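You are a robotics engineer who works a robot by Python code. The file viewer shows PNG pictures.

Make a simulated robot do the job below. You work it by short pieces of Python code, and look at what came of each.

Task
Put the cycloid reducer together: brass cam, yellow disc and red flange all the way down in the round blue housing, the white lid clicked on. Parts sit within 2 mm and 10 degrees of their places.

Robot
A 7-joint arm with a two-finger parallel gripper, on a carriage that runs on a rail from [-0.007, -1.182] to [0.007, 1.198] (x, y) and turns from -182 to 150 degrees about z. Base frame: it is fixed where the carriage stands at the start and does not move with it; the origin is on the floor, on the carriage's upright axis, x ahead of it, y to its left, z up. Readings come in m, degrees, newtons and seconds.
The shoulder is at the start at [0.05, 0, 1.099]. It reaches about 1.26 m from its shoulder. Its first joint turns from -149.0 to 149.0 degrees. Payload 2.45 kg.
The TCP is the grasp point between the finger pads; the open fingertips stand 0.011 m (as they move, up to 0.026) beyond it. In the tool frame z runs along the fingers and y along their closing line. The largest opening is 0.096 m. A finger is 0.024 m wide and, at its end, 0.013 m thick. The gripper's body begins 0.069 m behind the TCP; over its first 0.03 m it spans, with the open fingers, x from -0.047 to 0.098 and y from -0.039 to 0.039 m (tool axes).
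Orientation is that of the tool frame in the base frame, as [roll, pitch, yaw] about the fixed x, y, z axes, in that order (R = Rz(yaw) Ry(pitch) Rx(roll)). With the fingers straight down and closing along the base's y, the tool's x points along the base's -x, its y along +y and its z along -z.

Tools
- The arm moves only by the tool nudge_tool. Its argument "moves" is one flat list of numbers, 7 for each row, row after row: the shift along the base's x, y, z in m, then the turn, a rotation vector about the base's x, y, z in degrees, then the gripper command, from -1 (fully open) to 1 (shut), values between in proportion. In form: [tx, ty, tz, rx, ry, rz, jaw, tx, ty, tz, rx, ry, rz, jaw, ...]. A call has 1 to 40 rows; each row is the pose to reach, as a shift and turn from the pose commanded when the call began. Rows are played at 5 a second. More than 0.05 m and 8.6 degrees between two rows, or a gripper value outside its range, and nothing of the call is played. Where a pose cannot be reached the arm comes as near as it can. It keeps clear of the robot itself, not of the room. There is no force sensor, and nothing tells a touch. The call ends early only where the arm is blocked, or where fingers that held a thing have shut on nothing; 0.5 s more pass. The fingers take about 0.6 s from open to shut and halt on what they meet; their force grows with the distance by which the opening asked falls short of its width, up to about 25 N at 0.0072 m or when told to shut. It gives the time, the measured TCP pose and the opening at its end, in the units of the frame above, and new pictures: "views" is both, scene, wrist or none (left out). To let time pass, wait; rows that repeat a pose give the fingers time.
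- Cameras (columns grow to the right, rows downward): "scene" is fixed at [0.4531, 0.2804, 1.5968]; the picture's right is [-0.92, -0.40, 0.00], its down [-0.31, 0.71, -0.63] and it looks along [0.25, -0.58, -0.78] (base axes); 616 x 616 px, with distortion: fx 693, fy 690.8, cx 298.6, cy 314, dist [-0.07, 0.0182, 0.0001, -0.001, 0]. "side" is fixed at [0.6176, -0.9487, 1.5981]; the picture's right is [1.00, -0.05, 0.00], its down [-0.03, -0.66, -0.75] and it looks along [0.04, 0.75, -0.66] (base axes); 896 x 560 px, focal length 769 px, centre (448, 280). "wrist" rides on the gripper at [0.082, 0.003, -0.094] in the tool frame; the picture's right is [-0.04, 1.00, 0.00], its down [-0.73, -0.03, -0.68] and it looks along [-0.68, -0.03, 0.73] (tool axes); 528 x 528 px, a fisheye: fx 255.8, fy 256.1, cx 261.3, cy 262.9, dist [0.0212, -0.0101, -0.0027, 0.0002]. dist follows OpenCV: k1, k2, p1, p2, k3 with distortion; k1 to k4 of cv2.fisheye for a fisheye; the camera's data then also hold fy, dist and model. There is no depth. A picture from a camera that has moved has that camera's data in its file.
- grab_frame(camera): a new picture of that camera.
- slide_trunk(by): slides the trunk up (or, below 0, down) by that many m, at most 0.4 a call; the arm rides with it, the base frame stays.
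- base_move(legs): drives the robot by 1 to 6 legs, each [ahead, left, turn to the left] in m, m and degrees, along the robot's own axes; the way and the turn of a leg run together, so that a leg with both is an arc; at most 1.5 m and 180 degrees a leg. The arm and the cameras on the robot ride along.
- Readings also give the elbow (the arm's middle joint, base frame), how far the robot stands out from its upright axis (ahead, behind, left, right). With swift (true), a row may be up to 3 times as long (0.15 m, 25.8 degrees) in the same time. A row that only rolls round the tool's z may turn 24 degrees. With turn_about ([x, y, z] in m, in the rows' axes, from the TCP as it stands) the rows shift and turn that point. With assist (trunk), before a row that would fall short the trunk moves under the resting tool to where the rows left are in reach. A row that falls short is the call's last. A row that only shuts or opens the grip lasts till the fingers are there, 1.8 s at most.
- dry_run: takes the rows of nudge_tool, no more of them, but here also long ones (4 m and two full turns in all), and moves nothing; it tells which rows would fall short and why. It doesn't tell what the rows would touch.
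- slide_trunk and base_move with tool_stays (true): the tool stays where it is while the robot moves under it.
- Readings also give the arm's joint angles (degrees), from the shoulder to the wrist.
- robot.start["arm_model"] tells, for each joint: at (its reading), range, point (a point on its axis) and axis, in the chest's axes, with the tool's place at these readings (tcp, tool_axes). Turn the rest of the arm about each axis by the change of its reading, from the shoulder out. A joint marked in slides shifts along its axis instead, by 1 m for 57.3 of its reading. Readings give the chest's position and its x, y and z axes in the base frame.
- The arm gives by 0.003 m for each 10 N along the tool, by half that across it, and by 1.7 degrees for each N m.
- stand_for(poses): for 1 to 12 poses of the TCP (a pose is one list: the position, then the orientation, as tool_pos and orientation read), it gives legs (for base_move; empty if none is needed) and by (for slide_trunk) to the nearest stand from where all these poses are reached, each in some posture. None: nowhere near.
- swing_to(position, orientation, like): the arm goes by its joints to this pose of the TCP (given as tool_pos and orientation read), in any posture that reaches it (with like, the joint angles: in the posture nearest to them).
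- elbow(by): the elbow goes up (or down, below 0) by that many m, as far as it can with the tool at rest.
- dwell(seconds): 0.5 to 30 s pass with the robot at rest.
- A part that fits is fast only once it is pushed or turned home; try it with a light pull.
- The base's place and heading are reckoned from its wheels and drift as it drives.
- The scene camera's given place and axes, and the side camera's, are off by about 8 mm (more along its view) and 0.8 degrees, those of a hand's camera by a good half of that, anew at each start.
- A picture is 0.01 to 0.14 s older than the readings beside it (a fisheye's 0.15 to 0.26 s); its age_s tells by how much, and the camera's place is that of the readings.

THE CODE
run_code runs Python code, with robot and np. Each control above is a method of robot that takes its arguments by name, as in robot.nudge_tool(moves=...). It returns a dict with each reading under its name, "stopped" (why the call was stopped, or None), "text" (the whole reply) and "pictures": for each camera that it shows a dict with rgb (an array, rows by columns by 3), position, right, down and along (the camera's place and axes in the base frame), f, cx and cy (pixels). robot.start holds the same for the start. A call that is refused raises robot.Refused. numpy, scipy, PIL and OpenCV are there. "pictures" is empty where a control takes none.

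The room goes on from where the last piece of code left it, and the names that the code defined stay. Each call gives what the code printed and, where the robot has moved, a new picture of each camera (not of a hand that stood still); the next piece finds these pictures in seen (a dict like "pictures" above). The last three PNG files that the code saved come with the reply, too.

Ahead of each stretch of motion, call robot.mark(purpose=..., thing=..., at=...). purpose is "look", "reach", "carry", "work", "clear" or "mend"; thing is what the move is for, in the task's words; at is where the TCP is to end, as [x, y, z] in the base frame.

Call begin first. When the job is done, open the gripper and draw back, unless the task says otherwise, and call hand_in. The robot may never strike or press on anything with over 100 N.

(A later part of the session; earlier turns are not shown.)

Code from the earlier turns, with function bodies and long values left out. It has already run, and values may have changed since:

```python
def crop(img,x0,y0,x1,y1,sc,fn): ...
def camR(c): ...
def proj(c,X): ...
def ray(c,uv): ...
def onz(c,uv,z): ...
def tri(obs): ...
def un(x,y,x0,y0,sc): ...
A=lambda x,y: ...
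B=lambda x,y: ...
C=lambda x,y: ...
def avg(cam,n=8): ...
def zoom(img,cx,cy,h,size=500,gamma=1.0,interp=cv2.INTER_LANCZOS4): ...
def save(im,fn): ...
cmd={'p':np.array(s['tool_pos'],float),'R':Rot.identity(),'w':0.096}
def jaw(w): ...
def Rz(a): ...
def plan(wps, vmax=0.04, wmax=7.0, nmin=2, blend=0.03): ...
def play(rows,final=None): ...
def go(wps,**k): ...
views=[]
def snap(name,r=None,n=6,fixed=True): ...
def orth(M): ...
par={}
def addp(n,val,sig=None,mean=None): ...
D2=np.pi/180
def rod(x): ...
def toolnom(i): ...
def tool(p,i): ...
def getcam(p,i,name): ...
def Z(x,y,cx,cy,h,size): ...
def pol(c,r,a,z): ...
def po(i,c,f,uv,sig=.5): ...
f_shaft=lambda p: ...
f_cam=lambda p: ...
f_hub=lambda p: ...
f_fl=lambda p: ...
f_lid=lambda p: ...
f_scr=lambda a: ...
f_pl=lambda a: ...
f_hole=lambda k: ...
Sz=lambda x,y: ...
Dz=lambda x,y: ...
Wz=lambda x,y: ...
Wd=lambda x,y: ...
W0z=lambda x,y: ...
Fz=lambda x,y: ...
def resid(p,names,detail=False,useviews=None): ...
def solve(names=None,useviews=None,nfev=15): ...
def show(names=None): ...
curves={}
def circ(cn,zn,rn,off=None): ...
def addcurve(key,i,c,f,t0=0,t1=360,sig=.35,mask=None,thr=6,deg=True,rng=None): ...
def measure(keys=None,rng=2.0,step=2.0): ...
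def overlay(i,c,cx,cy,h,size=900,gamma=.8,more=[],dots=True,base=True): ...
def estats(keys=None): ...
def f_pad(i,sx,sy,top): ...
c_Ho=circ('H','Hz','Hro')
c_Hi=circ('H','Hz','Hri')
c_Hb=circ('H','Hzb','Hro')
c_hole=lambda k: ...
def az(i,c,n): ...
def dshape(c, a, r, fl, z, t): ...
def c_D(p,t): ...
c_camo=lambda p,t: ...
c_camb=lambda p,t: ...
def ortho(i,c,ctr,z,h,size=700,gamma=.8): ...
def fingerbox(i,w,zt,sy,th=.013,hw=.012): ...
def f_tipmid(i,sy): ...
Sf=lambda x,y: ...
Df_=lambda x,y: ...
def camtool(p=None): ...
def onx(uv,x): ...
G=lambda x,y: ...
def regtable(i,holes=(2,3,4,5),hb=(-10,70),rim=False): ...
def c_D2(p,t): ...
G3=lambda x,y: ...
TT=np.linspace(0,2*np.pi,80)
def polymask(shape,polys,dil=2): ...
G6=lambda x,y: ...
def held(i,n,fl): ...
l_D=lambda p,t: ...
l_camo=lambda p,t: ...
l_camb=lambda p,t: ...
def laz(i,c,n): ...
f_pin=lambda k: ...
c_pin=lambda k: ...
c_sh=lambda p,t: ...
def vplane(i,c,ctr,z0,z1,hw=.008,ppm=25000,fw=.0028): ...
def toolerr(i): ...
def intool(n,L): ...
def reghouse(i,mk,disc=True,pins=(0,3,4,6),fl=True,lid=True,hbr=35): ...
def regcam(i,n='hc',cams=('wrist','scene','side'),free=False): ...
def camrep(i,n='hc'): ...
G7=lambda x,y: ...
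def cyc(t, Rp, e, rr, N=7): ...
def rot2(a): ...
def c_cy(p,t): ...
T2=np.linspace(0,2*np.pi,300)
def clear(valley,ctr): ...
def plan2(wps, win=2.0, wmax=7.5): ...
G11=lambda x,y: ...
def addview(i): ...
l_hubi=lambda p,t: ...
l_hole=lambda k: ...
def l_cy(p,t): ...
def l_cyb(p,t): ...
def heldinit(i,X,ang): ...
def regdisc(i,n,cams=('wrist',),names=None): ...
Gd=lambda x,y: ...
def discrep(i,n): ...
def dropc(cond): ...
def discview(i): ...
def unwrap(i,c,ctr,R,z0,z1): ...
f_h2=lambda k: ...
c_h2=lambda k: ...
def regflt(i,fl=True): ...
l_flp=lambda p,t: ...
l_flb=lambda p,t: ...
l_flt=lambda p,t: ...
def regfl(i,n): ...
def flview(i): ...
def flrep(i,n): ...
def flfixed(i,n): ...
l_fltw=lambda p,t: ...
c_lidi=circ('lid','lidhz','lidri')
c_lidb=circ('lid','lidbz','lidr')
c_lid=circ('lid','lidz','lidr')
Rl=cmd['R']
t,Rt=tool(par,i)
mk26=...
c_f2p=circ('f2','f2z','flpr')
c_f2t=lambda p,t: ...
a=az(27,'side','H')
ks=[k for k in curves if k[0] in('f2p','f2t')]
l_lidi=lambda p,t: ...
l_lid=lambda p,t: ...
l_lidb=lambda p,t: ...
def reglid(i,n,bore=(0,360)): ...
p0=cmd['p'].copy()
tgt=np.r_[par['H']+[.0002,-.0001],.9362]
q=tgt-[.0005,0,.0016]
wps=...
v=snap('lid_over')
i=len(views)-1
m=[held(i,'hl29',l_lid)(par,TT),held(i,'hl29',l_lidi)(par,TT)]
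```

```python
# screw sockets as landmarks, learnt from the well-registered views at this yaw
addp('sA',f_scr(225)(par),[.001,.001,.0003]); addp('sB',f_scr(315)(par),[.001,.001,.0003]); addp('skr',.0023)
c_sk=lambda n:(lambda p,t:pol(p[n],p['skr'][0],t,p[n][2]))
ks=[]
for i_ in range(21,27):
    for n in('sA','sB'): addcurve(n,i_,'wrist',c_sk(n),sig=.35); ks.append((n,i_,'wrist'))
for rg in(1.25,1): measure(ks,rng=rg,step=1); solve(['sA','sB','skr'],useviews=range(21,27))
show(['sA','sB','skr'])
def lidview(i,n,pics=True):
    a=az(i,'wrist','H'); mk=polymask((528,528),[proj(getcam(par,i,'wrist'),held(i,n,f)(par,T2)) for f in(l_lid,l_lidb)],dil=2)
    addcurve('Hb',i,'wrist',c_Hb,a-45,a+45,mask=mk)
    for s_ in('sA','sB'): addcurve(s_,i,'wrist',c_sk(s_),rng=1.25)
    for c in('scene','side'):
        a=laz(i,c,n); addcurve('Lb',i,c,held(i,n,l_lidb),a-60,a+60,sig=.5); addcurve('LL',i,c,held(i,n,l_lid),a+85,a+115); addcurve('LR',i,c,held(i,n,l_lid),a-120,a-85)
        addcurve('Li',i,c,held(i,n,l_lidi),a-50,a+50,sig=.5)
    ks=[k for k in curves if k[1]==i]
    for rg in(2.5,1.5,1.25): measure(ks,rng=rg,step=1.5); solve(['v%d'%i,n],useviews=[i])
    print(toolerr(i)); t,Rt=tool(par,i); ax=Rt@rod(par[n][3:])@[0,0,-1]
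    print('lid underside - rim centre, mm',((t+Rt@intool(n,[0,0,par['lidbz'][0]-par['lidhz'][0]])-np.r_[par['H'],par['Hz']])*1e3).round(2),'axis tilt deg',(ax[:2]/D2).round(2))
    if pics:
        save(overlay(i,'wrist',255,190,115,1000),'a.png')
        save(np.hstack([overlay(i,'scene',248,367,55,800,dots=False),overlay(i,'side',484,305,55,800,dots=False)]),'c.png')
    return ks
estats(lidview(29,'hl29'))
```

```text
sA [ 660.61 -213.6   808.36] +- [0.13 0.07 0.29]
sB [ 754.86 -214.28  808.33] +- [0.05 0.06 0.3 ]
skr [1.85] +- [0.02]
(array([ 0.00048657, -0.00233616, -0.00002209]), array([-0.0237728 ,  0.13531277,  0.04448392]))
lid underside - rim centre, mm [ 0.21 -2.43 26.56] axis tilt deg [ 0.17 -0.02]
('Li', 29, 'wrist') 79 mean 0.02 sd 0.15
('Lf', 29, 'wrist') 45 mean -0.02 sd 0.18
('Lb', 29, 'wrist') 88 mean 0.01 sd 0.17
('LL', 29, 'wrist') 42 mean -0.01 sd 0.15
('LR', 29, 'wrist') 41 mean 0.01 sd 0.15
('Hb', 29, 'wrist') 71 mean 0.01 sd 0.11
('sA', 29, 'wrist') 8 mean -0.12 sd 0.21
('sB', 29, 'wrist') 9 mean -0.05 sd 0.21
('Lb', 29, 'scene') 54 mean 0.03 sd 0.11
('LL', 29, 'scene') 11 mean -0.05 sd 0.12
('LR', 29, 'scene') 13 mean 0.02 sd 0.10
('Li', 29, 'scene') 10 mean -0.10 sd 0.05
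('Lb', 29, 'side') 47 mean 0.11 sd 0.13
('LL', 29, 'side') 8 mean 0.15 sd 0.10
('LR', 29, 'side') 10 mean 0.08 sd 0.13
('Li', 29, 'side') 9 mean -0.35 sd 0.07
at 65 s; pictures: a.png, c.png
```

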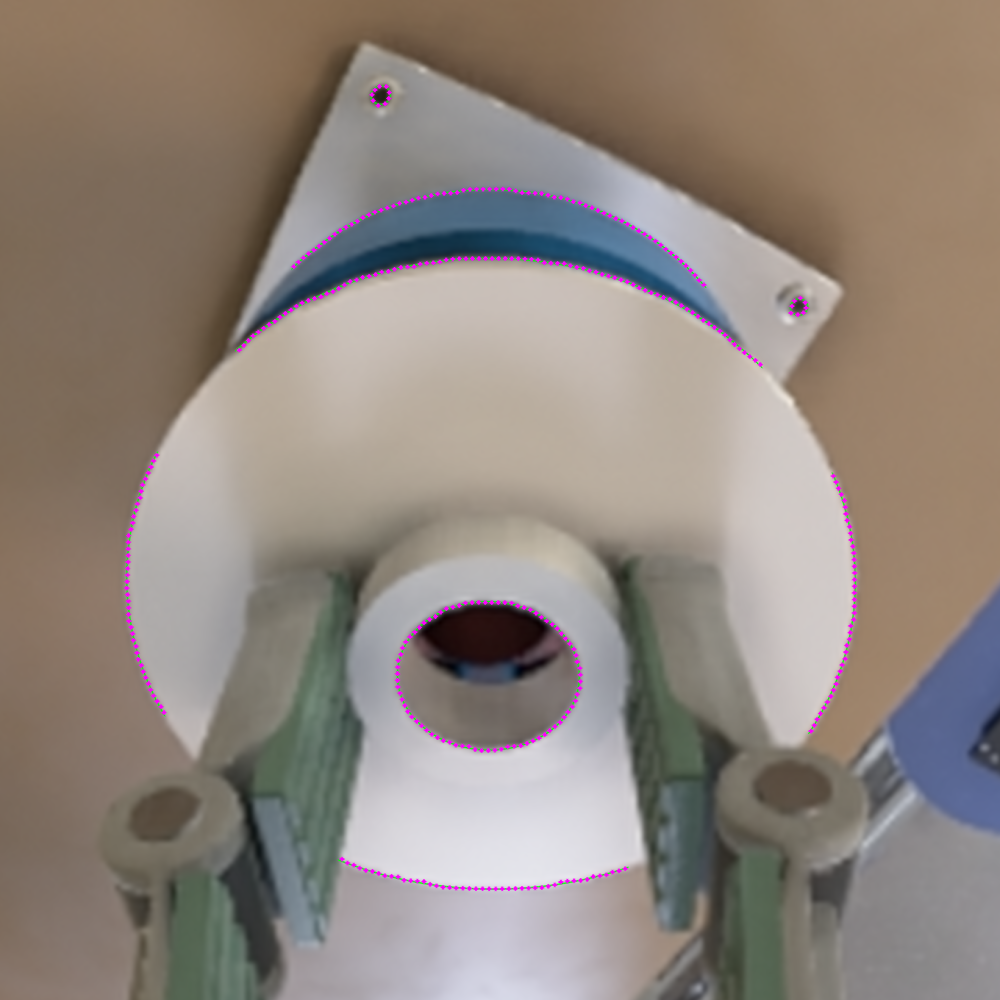

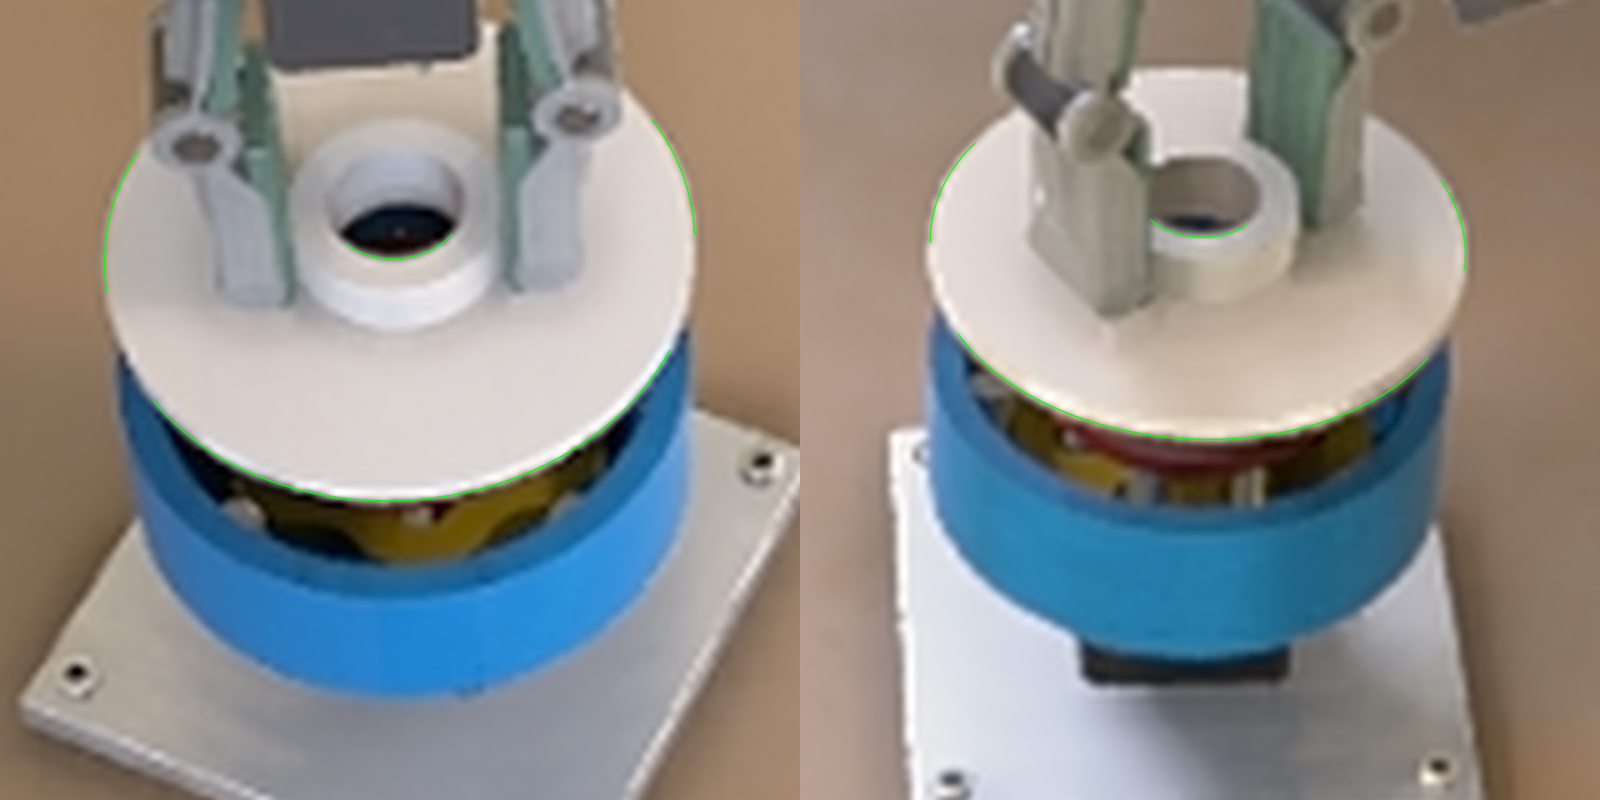

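```python
tgt=cmd['p']+[0,.0017,-.0015]
robot.mark(purpose='carry',thing='white lid',at=tgt.tolist())
def lidstep(name):
    global v,i
    v=snap(name); i=len(views)-1; addview(i); n='hl%d'%i
    addp(n,par['hl'],[.001,.001,.002,2*D2,2*D2,.01*D2]); return i,n
r=play(plan2([(tgt,Rl,0,.002)],win=1.0)); i,n=lidstep('lid_low'); reglid(i,n); ks=lidview(i,n)
```

```text
rows 3 t 65.5 stopped None | cmd [ 0.7079 -0.1655  0.9331] [  0.    0.  119.3] | read [0.7087, -0.1662, 0.9335] [179.9, -0.1, -60.6] err mm [ 0.8 -0.7  0.4] [-0.14  0.04  0.1 ] w 0.0359
('Li', 30, 'wrist') 59 mean 0.01 sd 0.15
('Lf', 30, 'wrist') 34 mean -0.01 sd 0.19
('Lb', 30, 'wrist') 66 mean 0.03 sd 0.16
('LL', 30, 'wrist') 31 mean -0.01 sd 0.14
('LR', 30, 'wrist') 31 mean -0.02 sd 0.14
hl30 [ 0.05 -0.1  16.84 -0.65 -0.53  0.  ] +- [0.04 0.04 0.06 1.62 1.29 0.17]
(array([ 0.00024132, -0.00206294,  0.00036429]), array([-0.463705  ,  0.20219074,  0.08816676]))
lid underside - rim centre, mm [-0.07 -0.69 25.46] axis tilt deg [0.23 0.44]
at 65 s; pictures: scene, wrist, side, a.png, c.png
```

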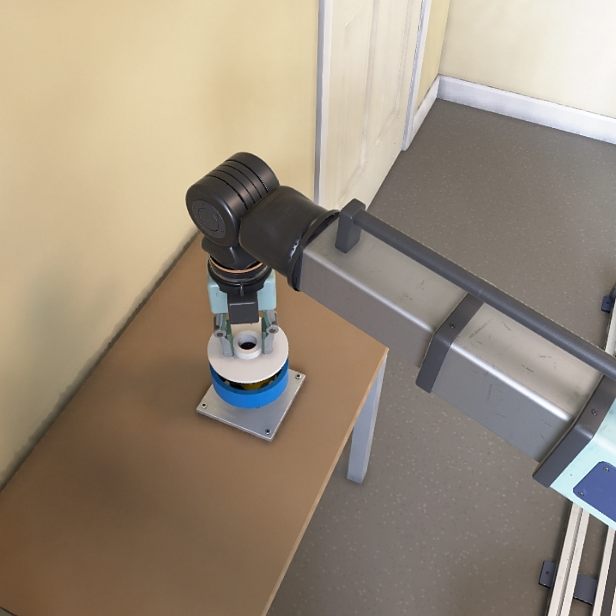

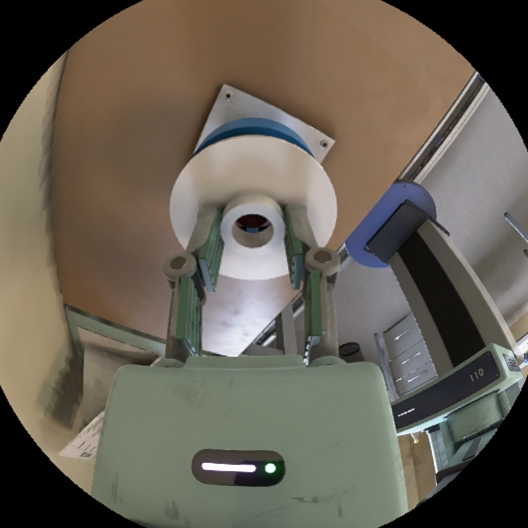

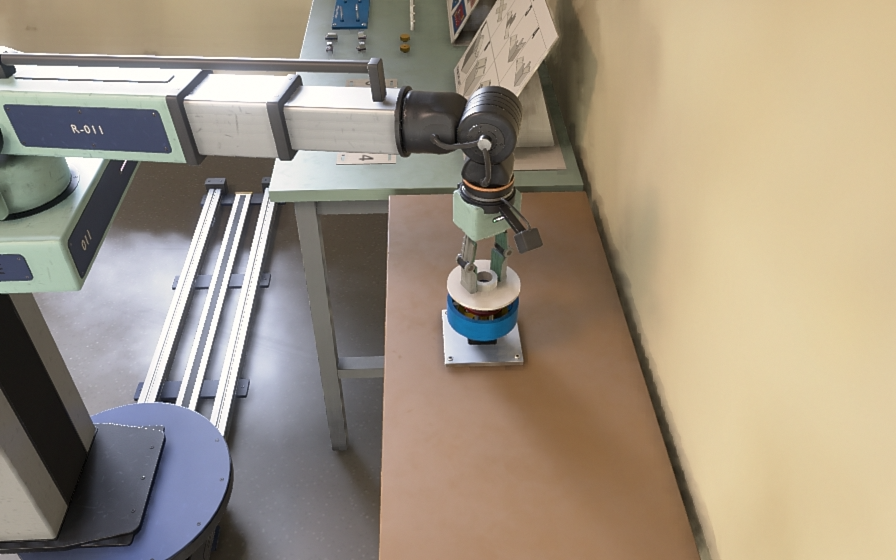

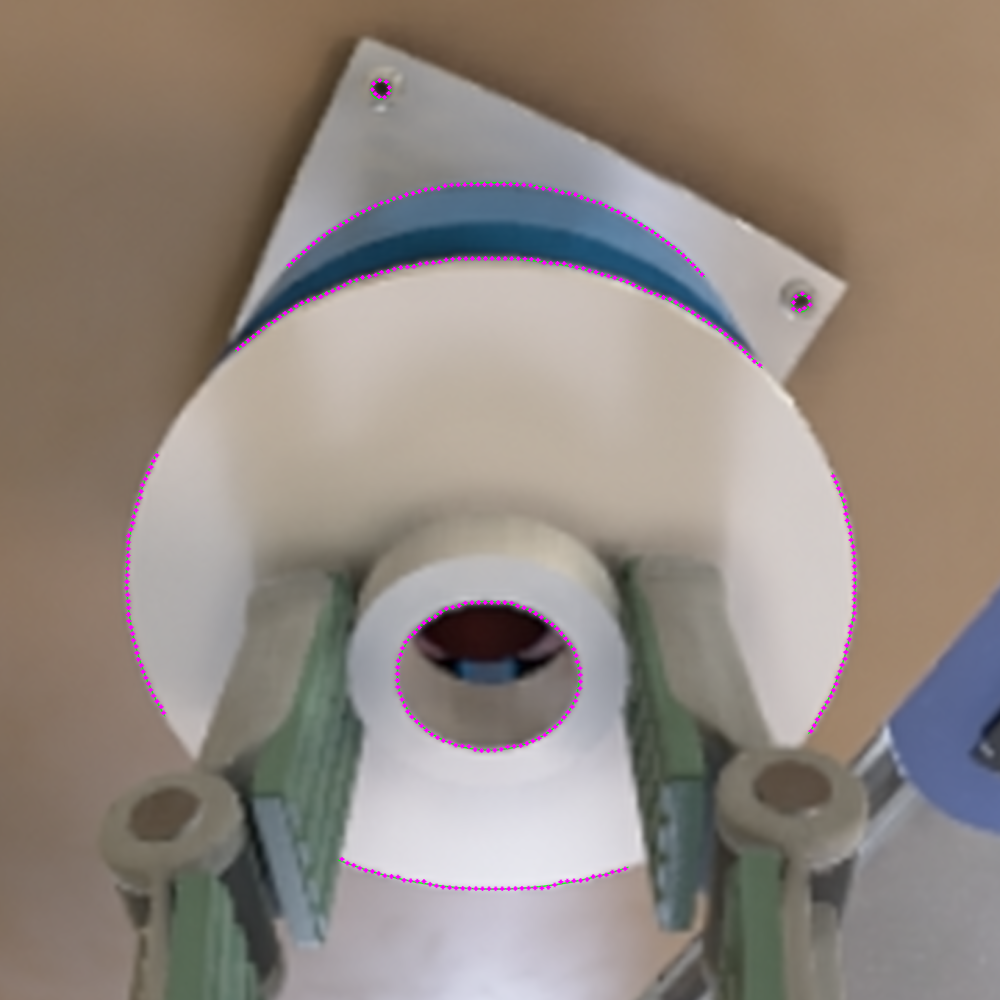

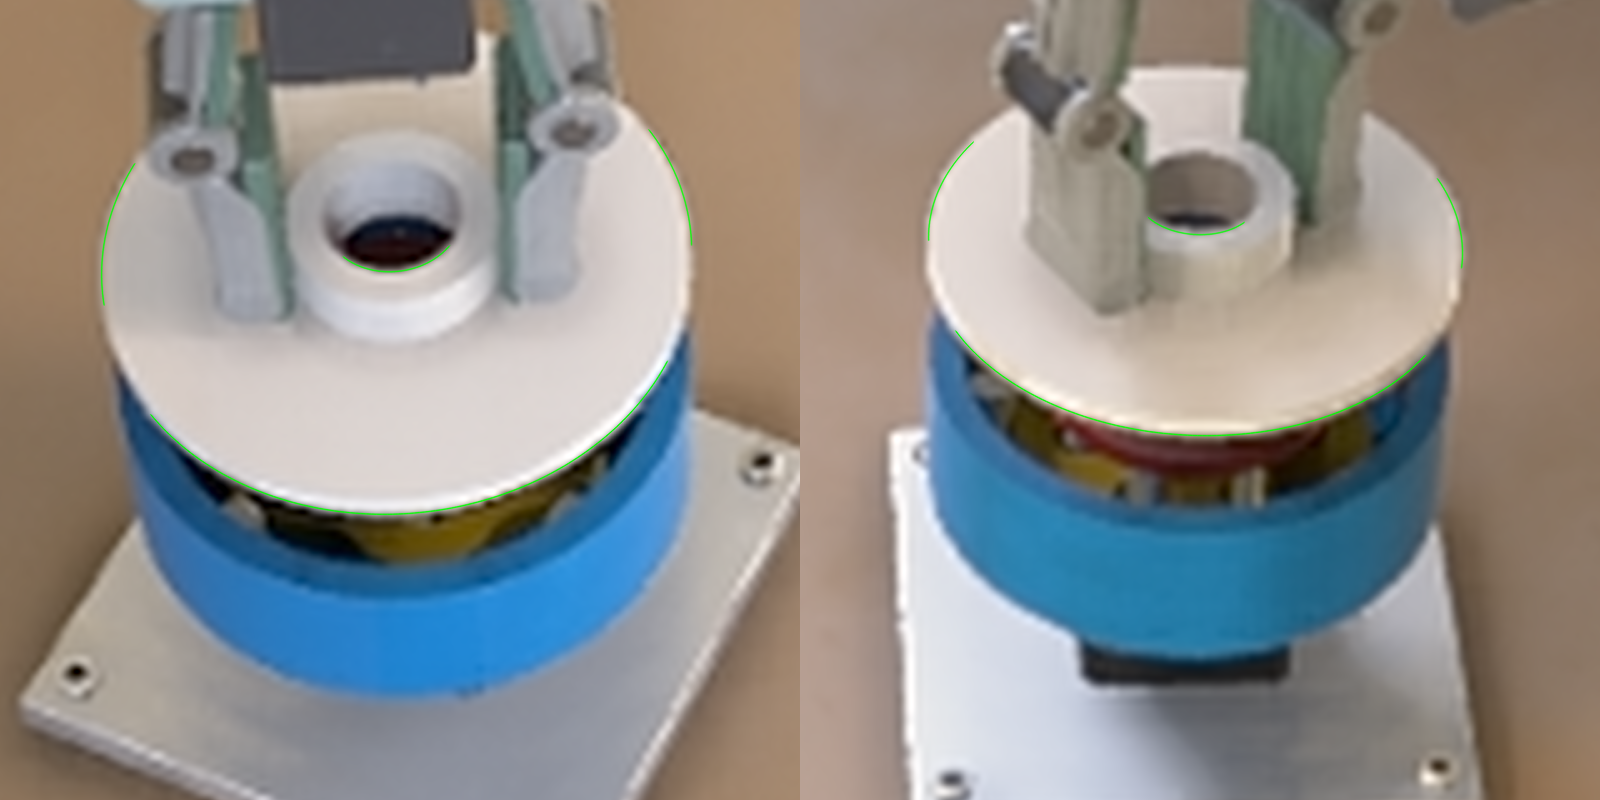

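```python
p0=cmd['p'].copy(); tgt=p0+[.00015,.0005,-.0162]
robot.mark(purpose='carry',thing='white lid',at=tgt.tolist())
r=play(plan2([(p0+[.00015,.0005,-.0015],Rl,0,.0016),(tgt,Rl,0,.0025)],win=1.0)); i,n=lidstep('lid_in1'); reglid(i,n,bore=(110,250)); ks=lidview(i,n)
```

```text
rows 8 t 67.3 stopped None | cmd [ 0.7081 -0.165   0.9169] [  0.    0.  119.3] | read [0.7079, -0.1639, 0.9298] [-179.8, -0.8, -60.7] err mm [-0.2  1.1 12.9] [-0.6  -0.57  0.  ] w 0.0359
('Li', 31, 'wrist') 22 mean 0.01 sd 0.15
('Lf', 31, 'wrist') 33 mean -0.02 sd 0.27
('Lb', 31, 'wrist') 66 mean 0.02 sd 0.18
('LL', 31, 'wrist') 31 mean 0.01 sd 0.13
('LR', 31, 'wrist') 31 mean -0.02 sd 0.15
hl31 [-0.03 -0.11 16.86 -0.58 10.97  0.  ] +- [0.04 0.06 0.07 2.4  1.61 0.17]
(array([-0.00052023, -0.00046033,  0.01261884]), array([-0.52289166, -0.45942635, -0.05938183]))
lid underside - rim centre, mm [-0.27  1.28 21.51] axis tilt deg [-0.8   1.05]
at 67 s; pictures: scene, wrist, side, a.png, c.png
```

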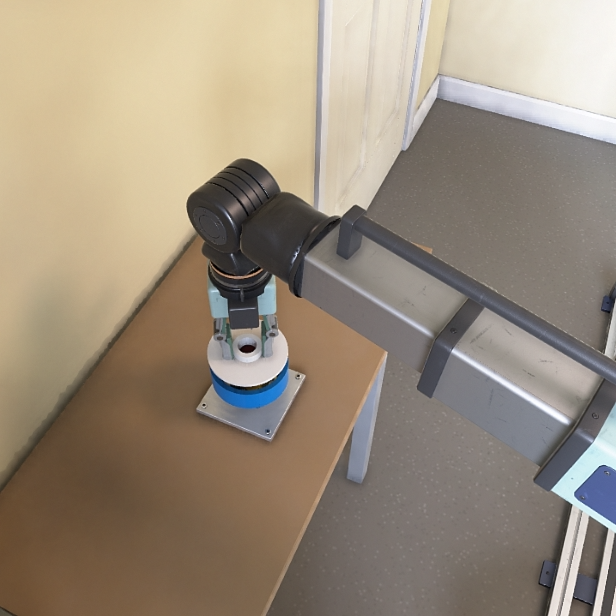

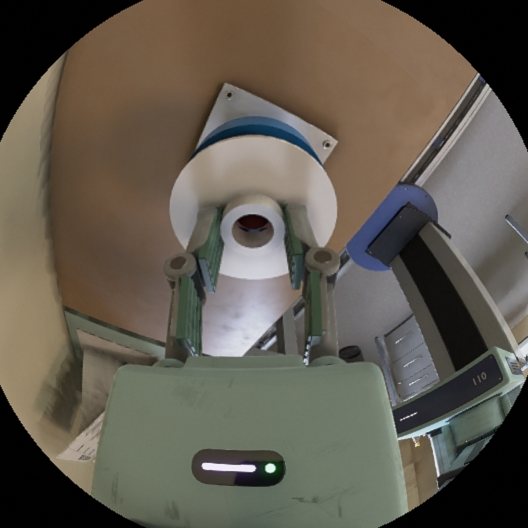

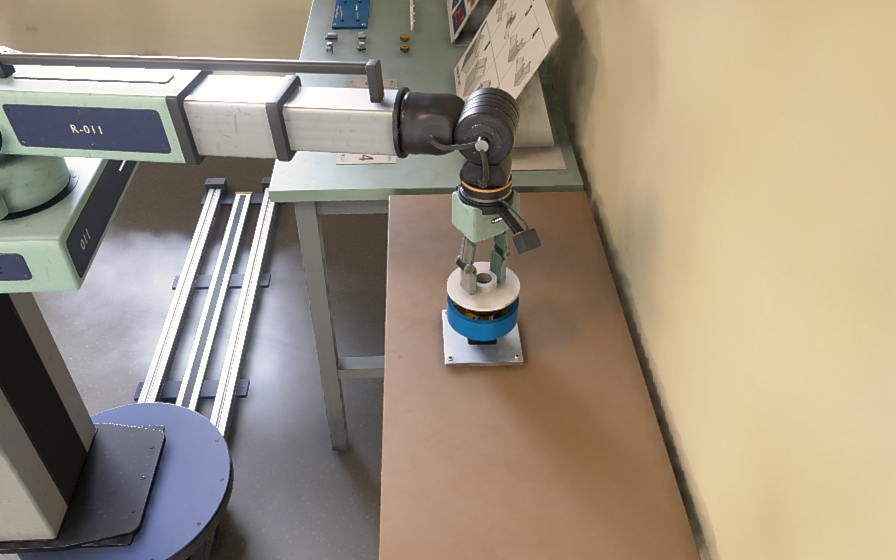

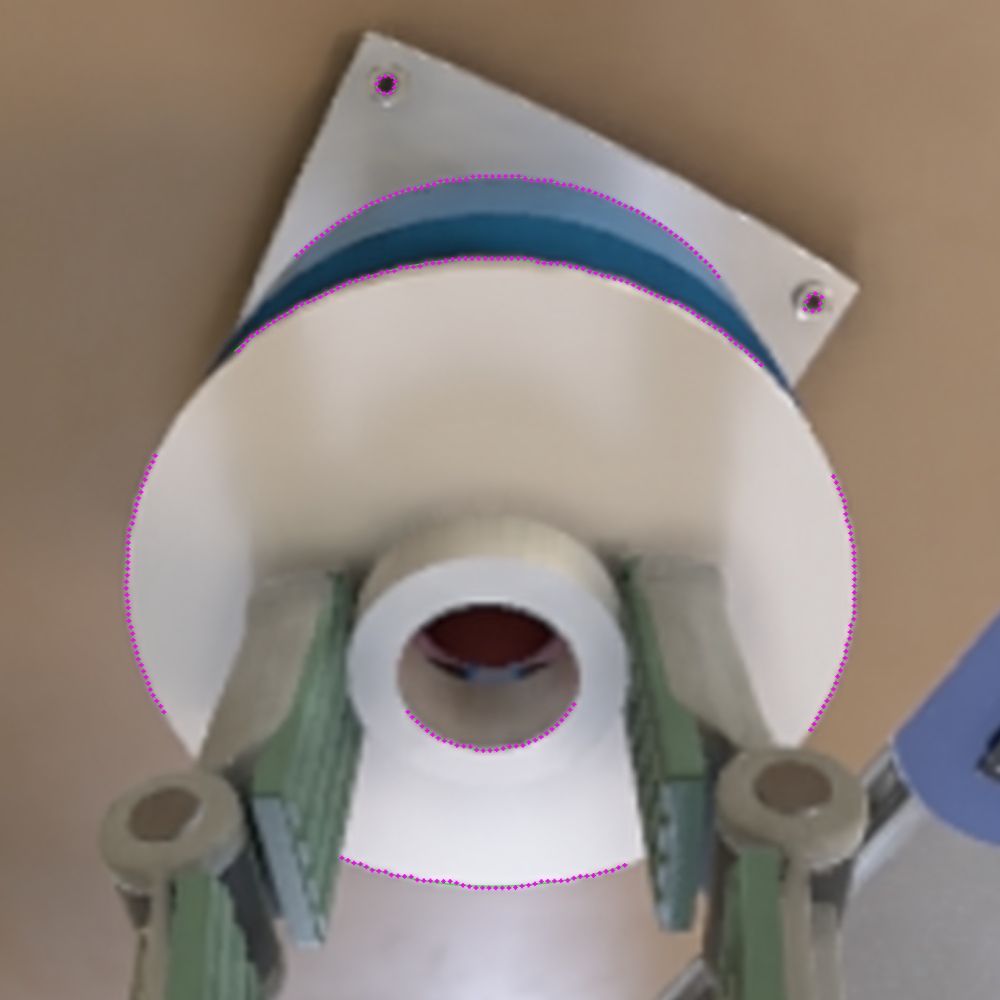

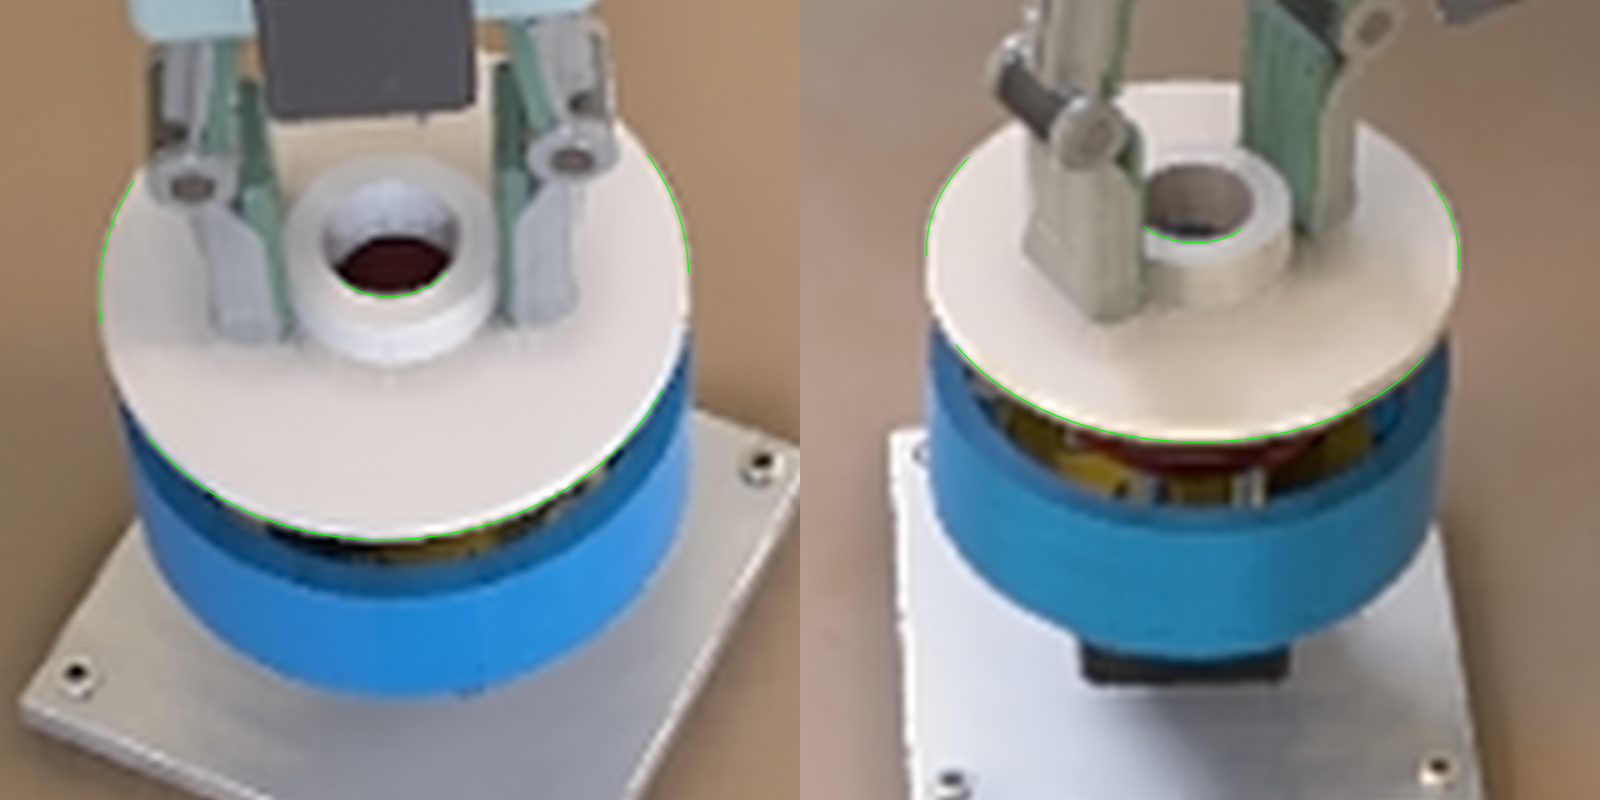

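```python
p0=cmd['p'].copy(); tgt=np.array([p0[0],-.1669,.9315])
robot.mark(purpose='mend',thing='white lid',at=tgt.tolist())
r=play(plan2([([p0[0],p0[1]-.0004,.9285],Rl,0,.005),(tgt,Rl,0,.002)],win=1.0)); i,n=lidstep('lid_re'); reglid(i,n,bore=(0,360)); ks=lidview(i,n)
```

```text
rows 6 t 68.9 stopped None | cmd [ 0.7081 -0.1669  0.9315] [  0.    0.  119.3] | read [0.7085, -0.1664, 0.9323] [179.9, 0.0, -60.6] err mm [0.4 0.5 0.8] [-0.05  0.09  0.1 ] w 0.0359
('Li', 32, 'wrist') 59 mean 0.01 sd 0.16
('Lf', 32, 'wrist') 33 mean -0.02 sd 0.23
('Lb', 32, 'wrist') 66 mean 0.02 sd 0.17
('LL', 32, 'wrist') 31 mean 0.01 sd 0.14
('LR', 32, 'wrist') 31 mean -0.02 sd 0.16
hl32 [-0.03 -0.11 16.85 -0.63  8.1   0.  ] +- [0.04 0.04 0.06 1.63 1.32 0.17]
(array([-0.00027575, -0.00132027,  0.00019011]), array([0.05843116, 0.15029631, 0.11569195]))
lid underside - rim centre, mm [-0.37 -1.15 23.7 ] axis tilt deg [-0.09  0.33]
at 69 s; pictures: scene, wrist, side, a.png, c.png
```

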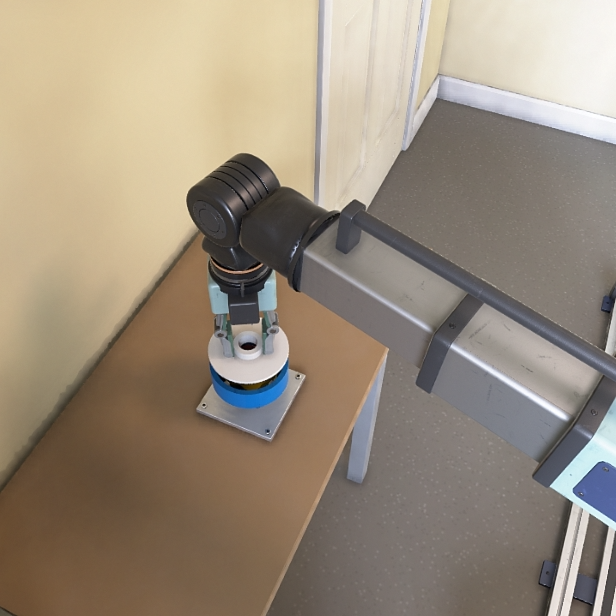

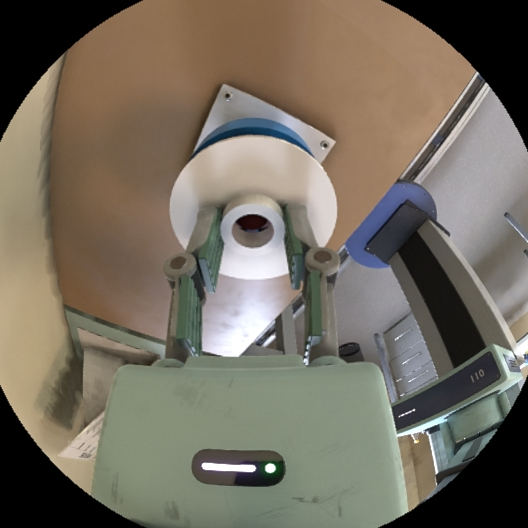

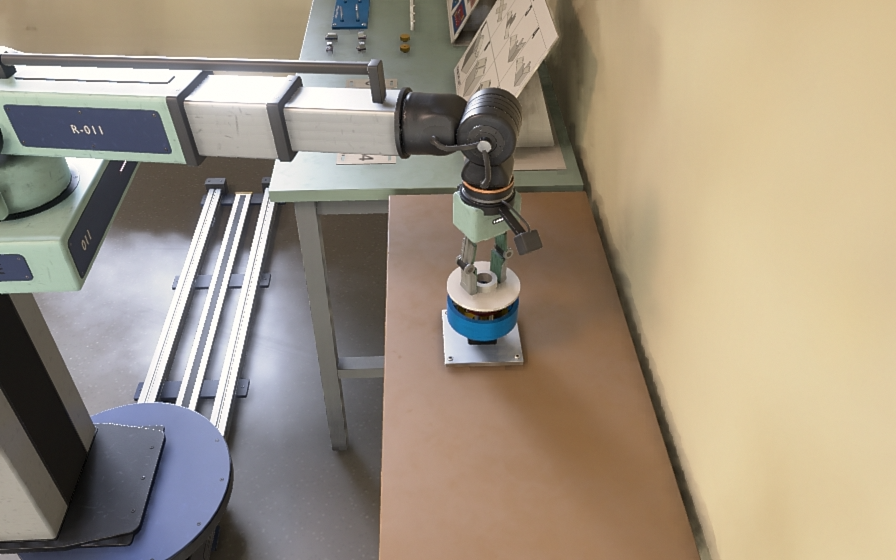

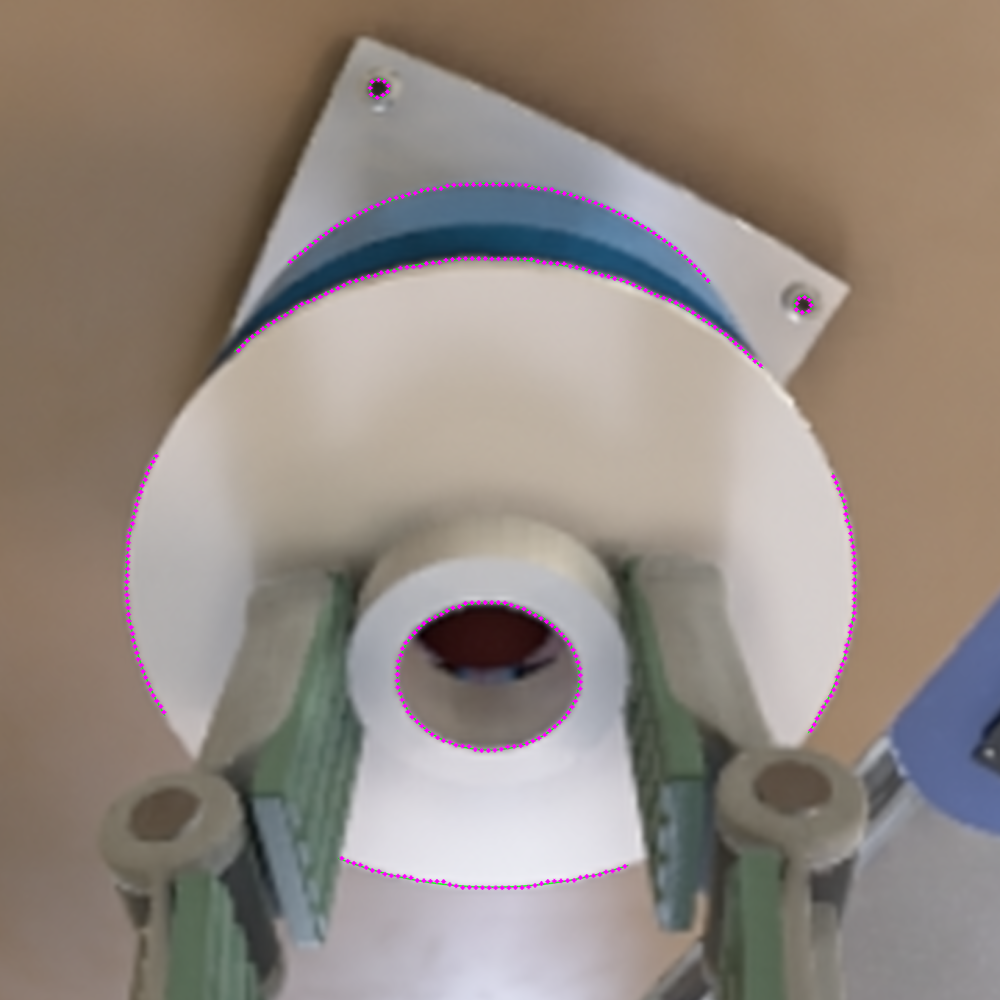

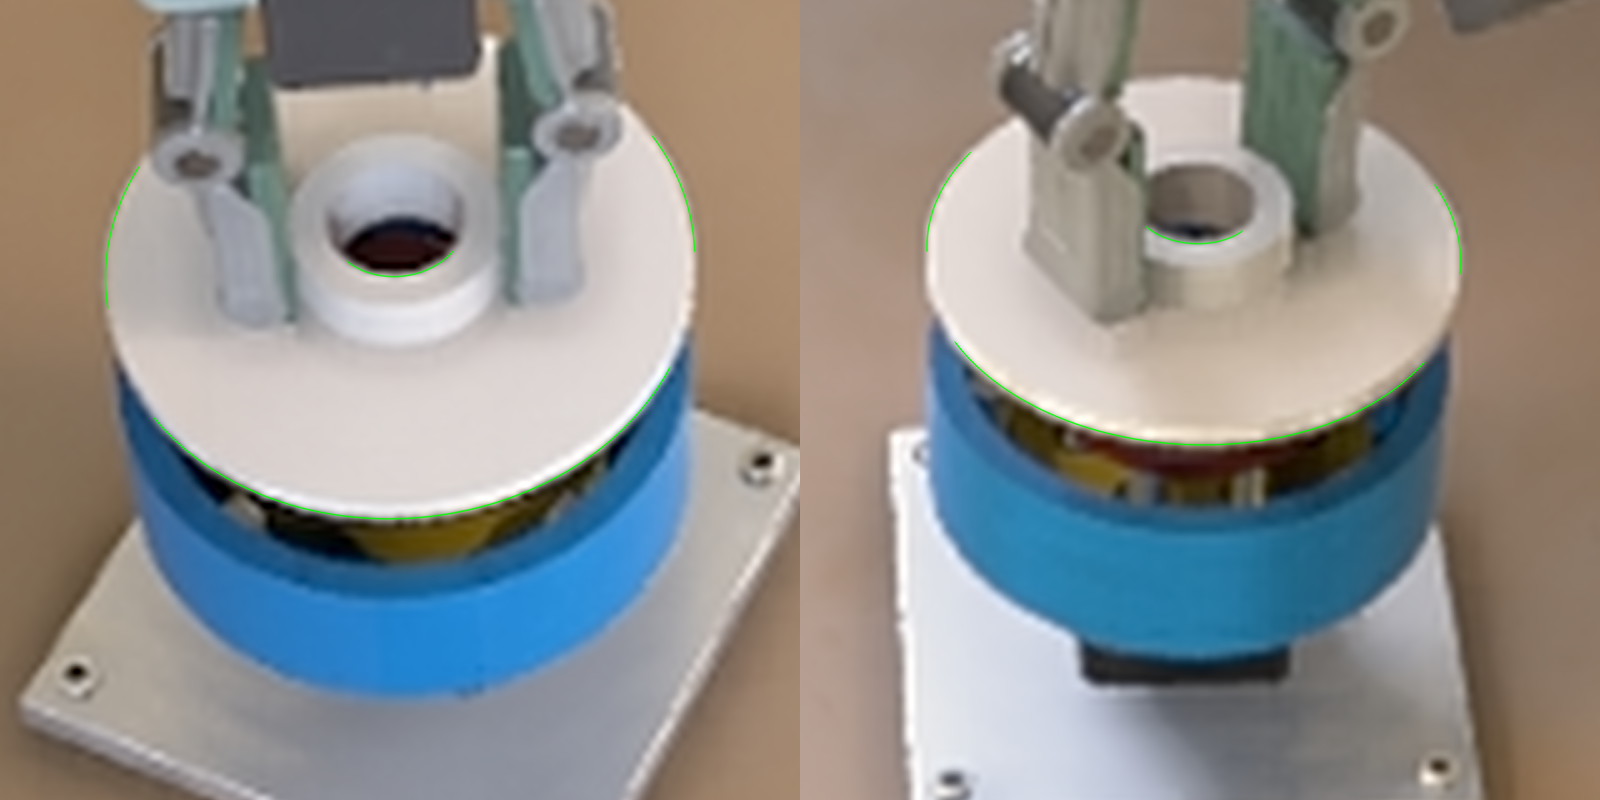

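```python
p0=cmd['p'].copy(); tgt=p0+[.00045,.00045,-.006]
robot.mark(purpose='carry',thing='white lid',at=tgt.tolist())
r=play(plan2([(p0+[.00045,.00045,-.0008],Rl,0,.0012),(tgt,Rl,0,.0018)],win=1.0)); i,n=lidstep('lid_in2'); reglid(i,n,bore=(0,360)); ks=lidview(i,n)
```

```text
rows 5 t 70.2 stopped None | cmd [ 0.7085 -0.1664  0.9255] [  0.    0.  119.3] | read [0.7107, -0.1657, 0.9272] [179.9, -0.1, -60.6] err mm [2.2 0.8 1.7] [-0.14  0.04  0.1 ] w 0.0359
('Li', 33, 'wrist') 59 mean 0.00 sd 0.16
('Lf', 33, 'wrist') 33 mean -0.02 sd 0.21
('Lb', 33, 'wrist') 65 mean 0.02 sd 0.22
('LL', 33, 'wrist') 31 mean 0.01 sd 0.14
('LR', 33, 'wrist') 31 mean -0.02 sd 0.15
hl33 [-0.02 -0.1  16.86 -0.6   7.53  0.  ] +- [0.04 0.04 0.06 1.63 1.31 0.17]
(array([ 0.00076119, -0.00058334,  0.00104796]), array([0.11125615, 0.14477471, 0.08122559]))
lid underside - rim centre, mm [ 1.11  0.08 18.54] axis tilt deg [-0.07  0.25]
at 70 s; pictures: scene, wrist, side, a.png, c.png
```

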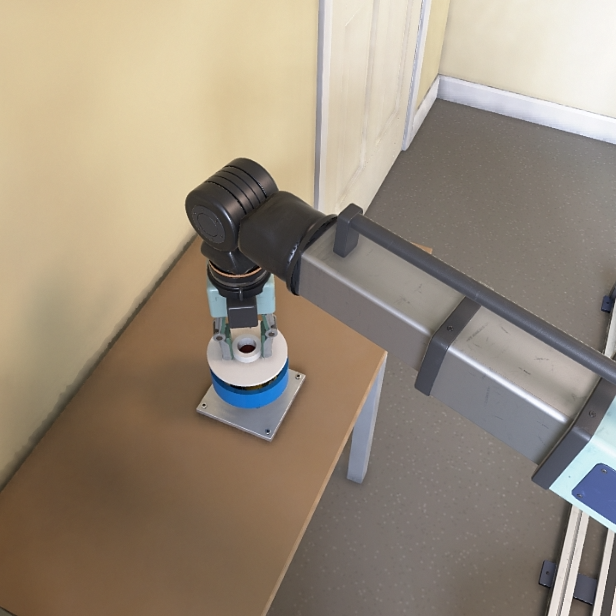

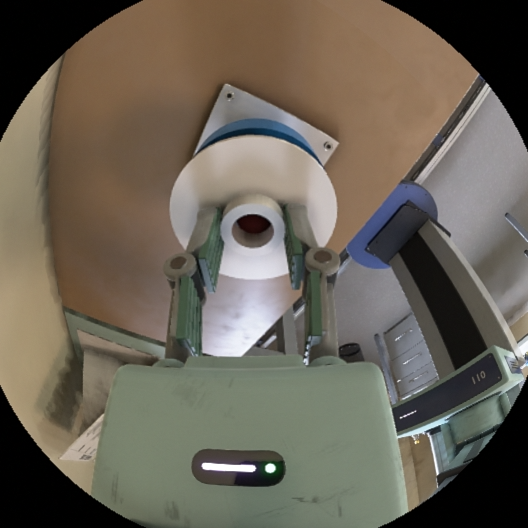

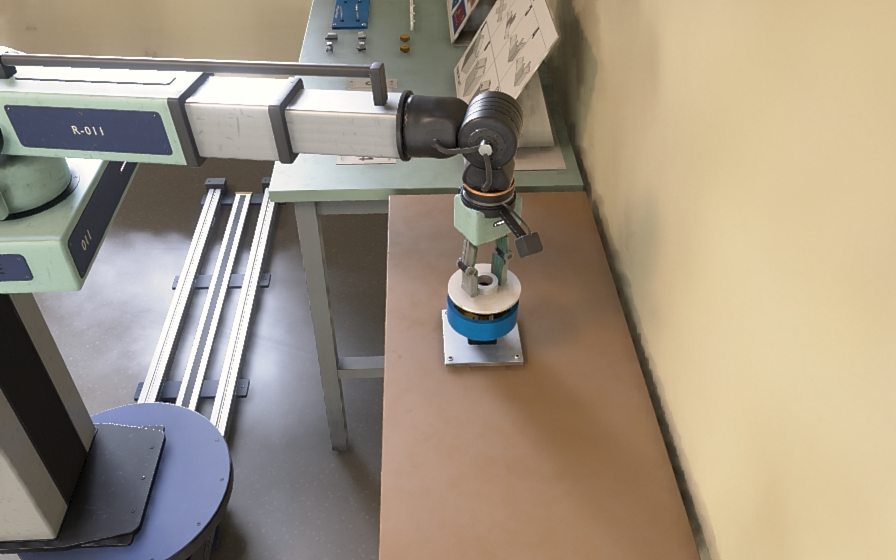

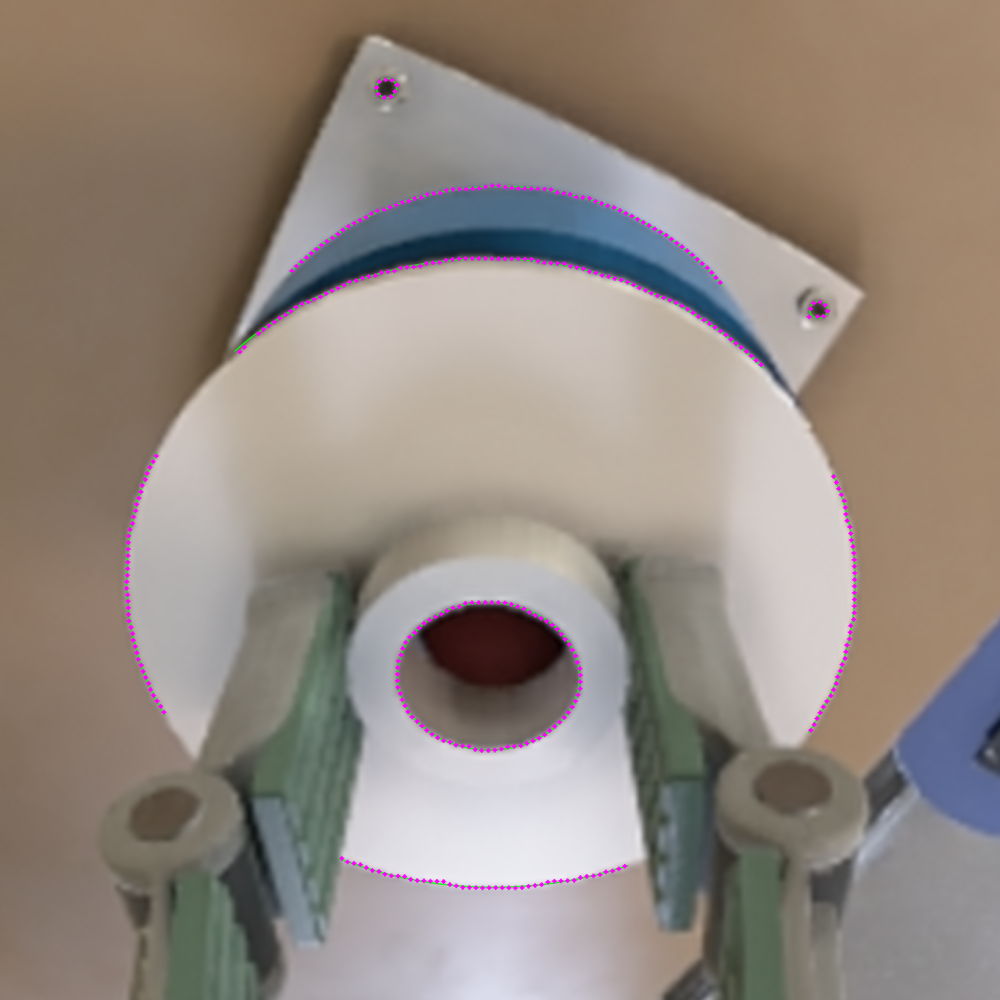

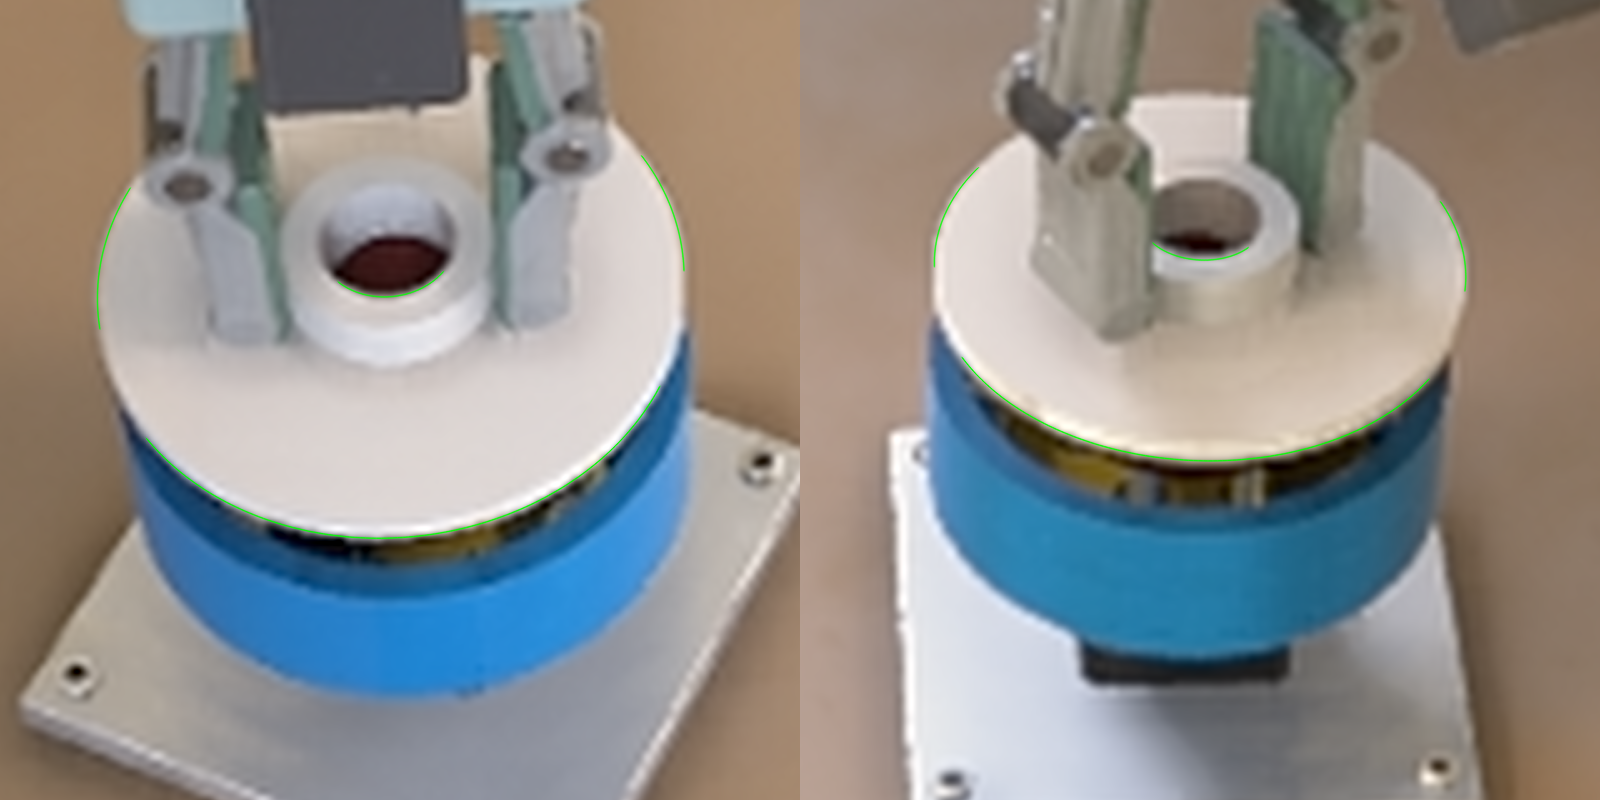

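```python
p0=cmd['p'].copy(); tgt=p0+[-.0008,0,-.0098]
robot.mark(purpose='carry',thing='white lid',at=tgt.tolist())
r=play(plan2([(tgt,Rl,0,.0025)],win=1.0)); i,n=lidstep('lid_in3'); reglid(i,n,bore=(0,360)); ks=lidview(i,n,False)
```

```text
rows 5 t 71.5 stopped None | cmd [ 0.7077 -0.1664  0.9157] [  0.    0.  119.3] | read [0.709, -0.1666, 0.9164] [179.9, 0.0, -60.6] err mm [ 1.3 -0.2  0.7] [-0.05  0.09  0.1 ] w 0.0359
('Li', 34, 'wrist') 59 mean 0.01 sd 0.15
('Lf', 34, 'wrist') 34 mean -0.03 sd 0.22
('Lb', 34, 'wrist') 66 mean -0.02 sd 0.19
('LL', 34, 'wrist') 31 mean 0.03 sd 0.14
('LR', 34, 'wrist') 31 mean 0.00 sd 0.15
hl34 [ 0.   -0.11 16.9  -0.63  6.24  0.  ] +- [0.04 0.04 0.06 1.62 1.3  0.17]
(array([ 0.00063789, -0.00083855,  0.00176548]), array([0.06575196, 0.14554904, 0.01277304]))
lid underside - rim centre, mm [ 0.18 -0.2   9.4 ] axis tilt deg [-0.03  0.22]
at 71 s; pictures: scene, wrist, side
```

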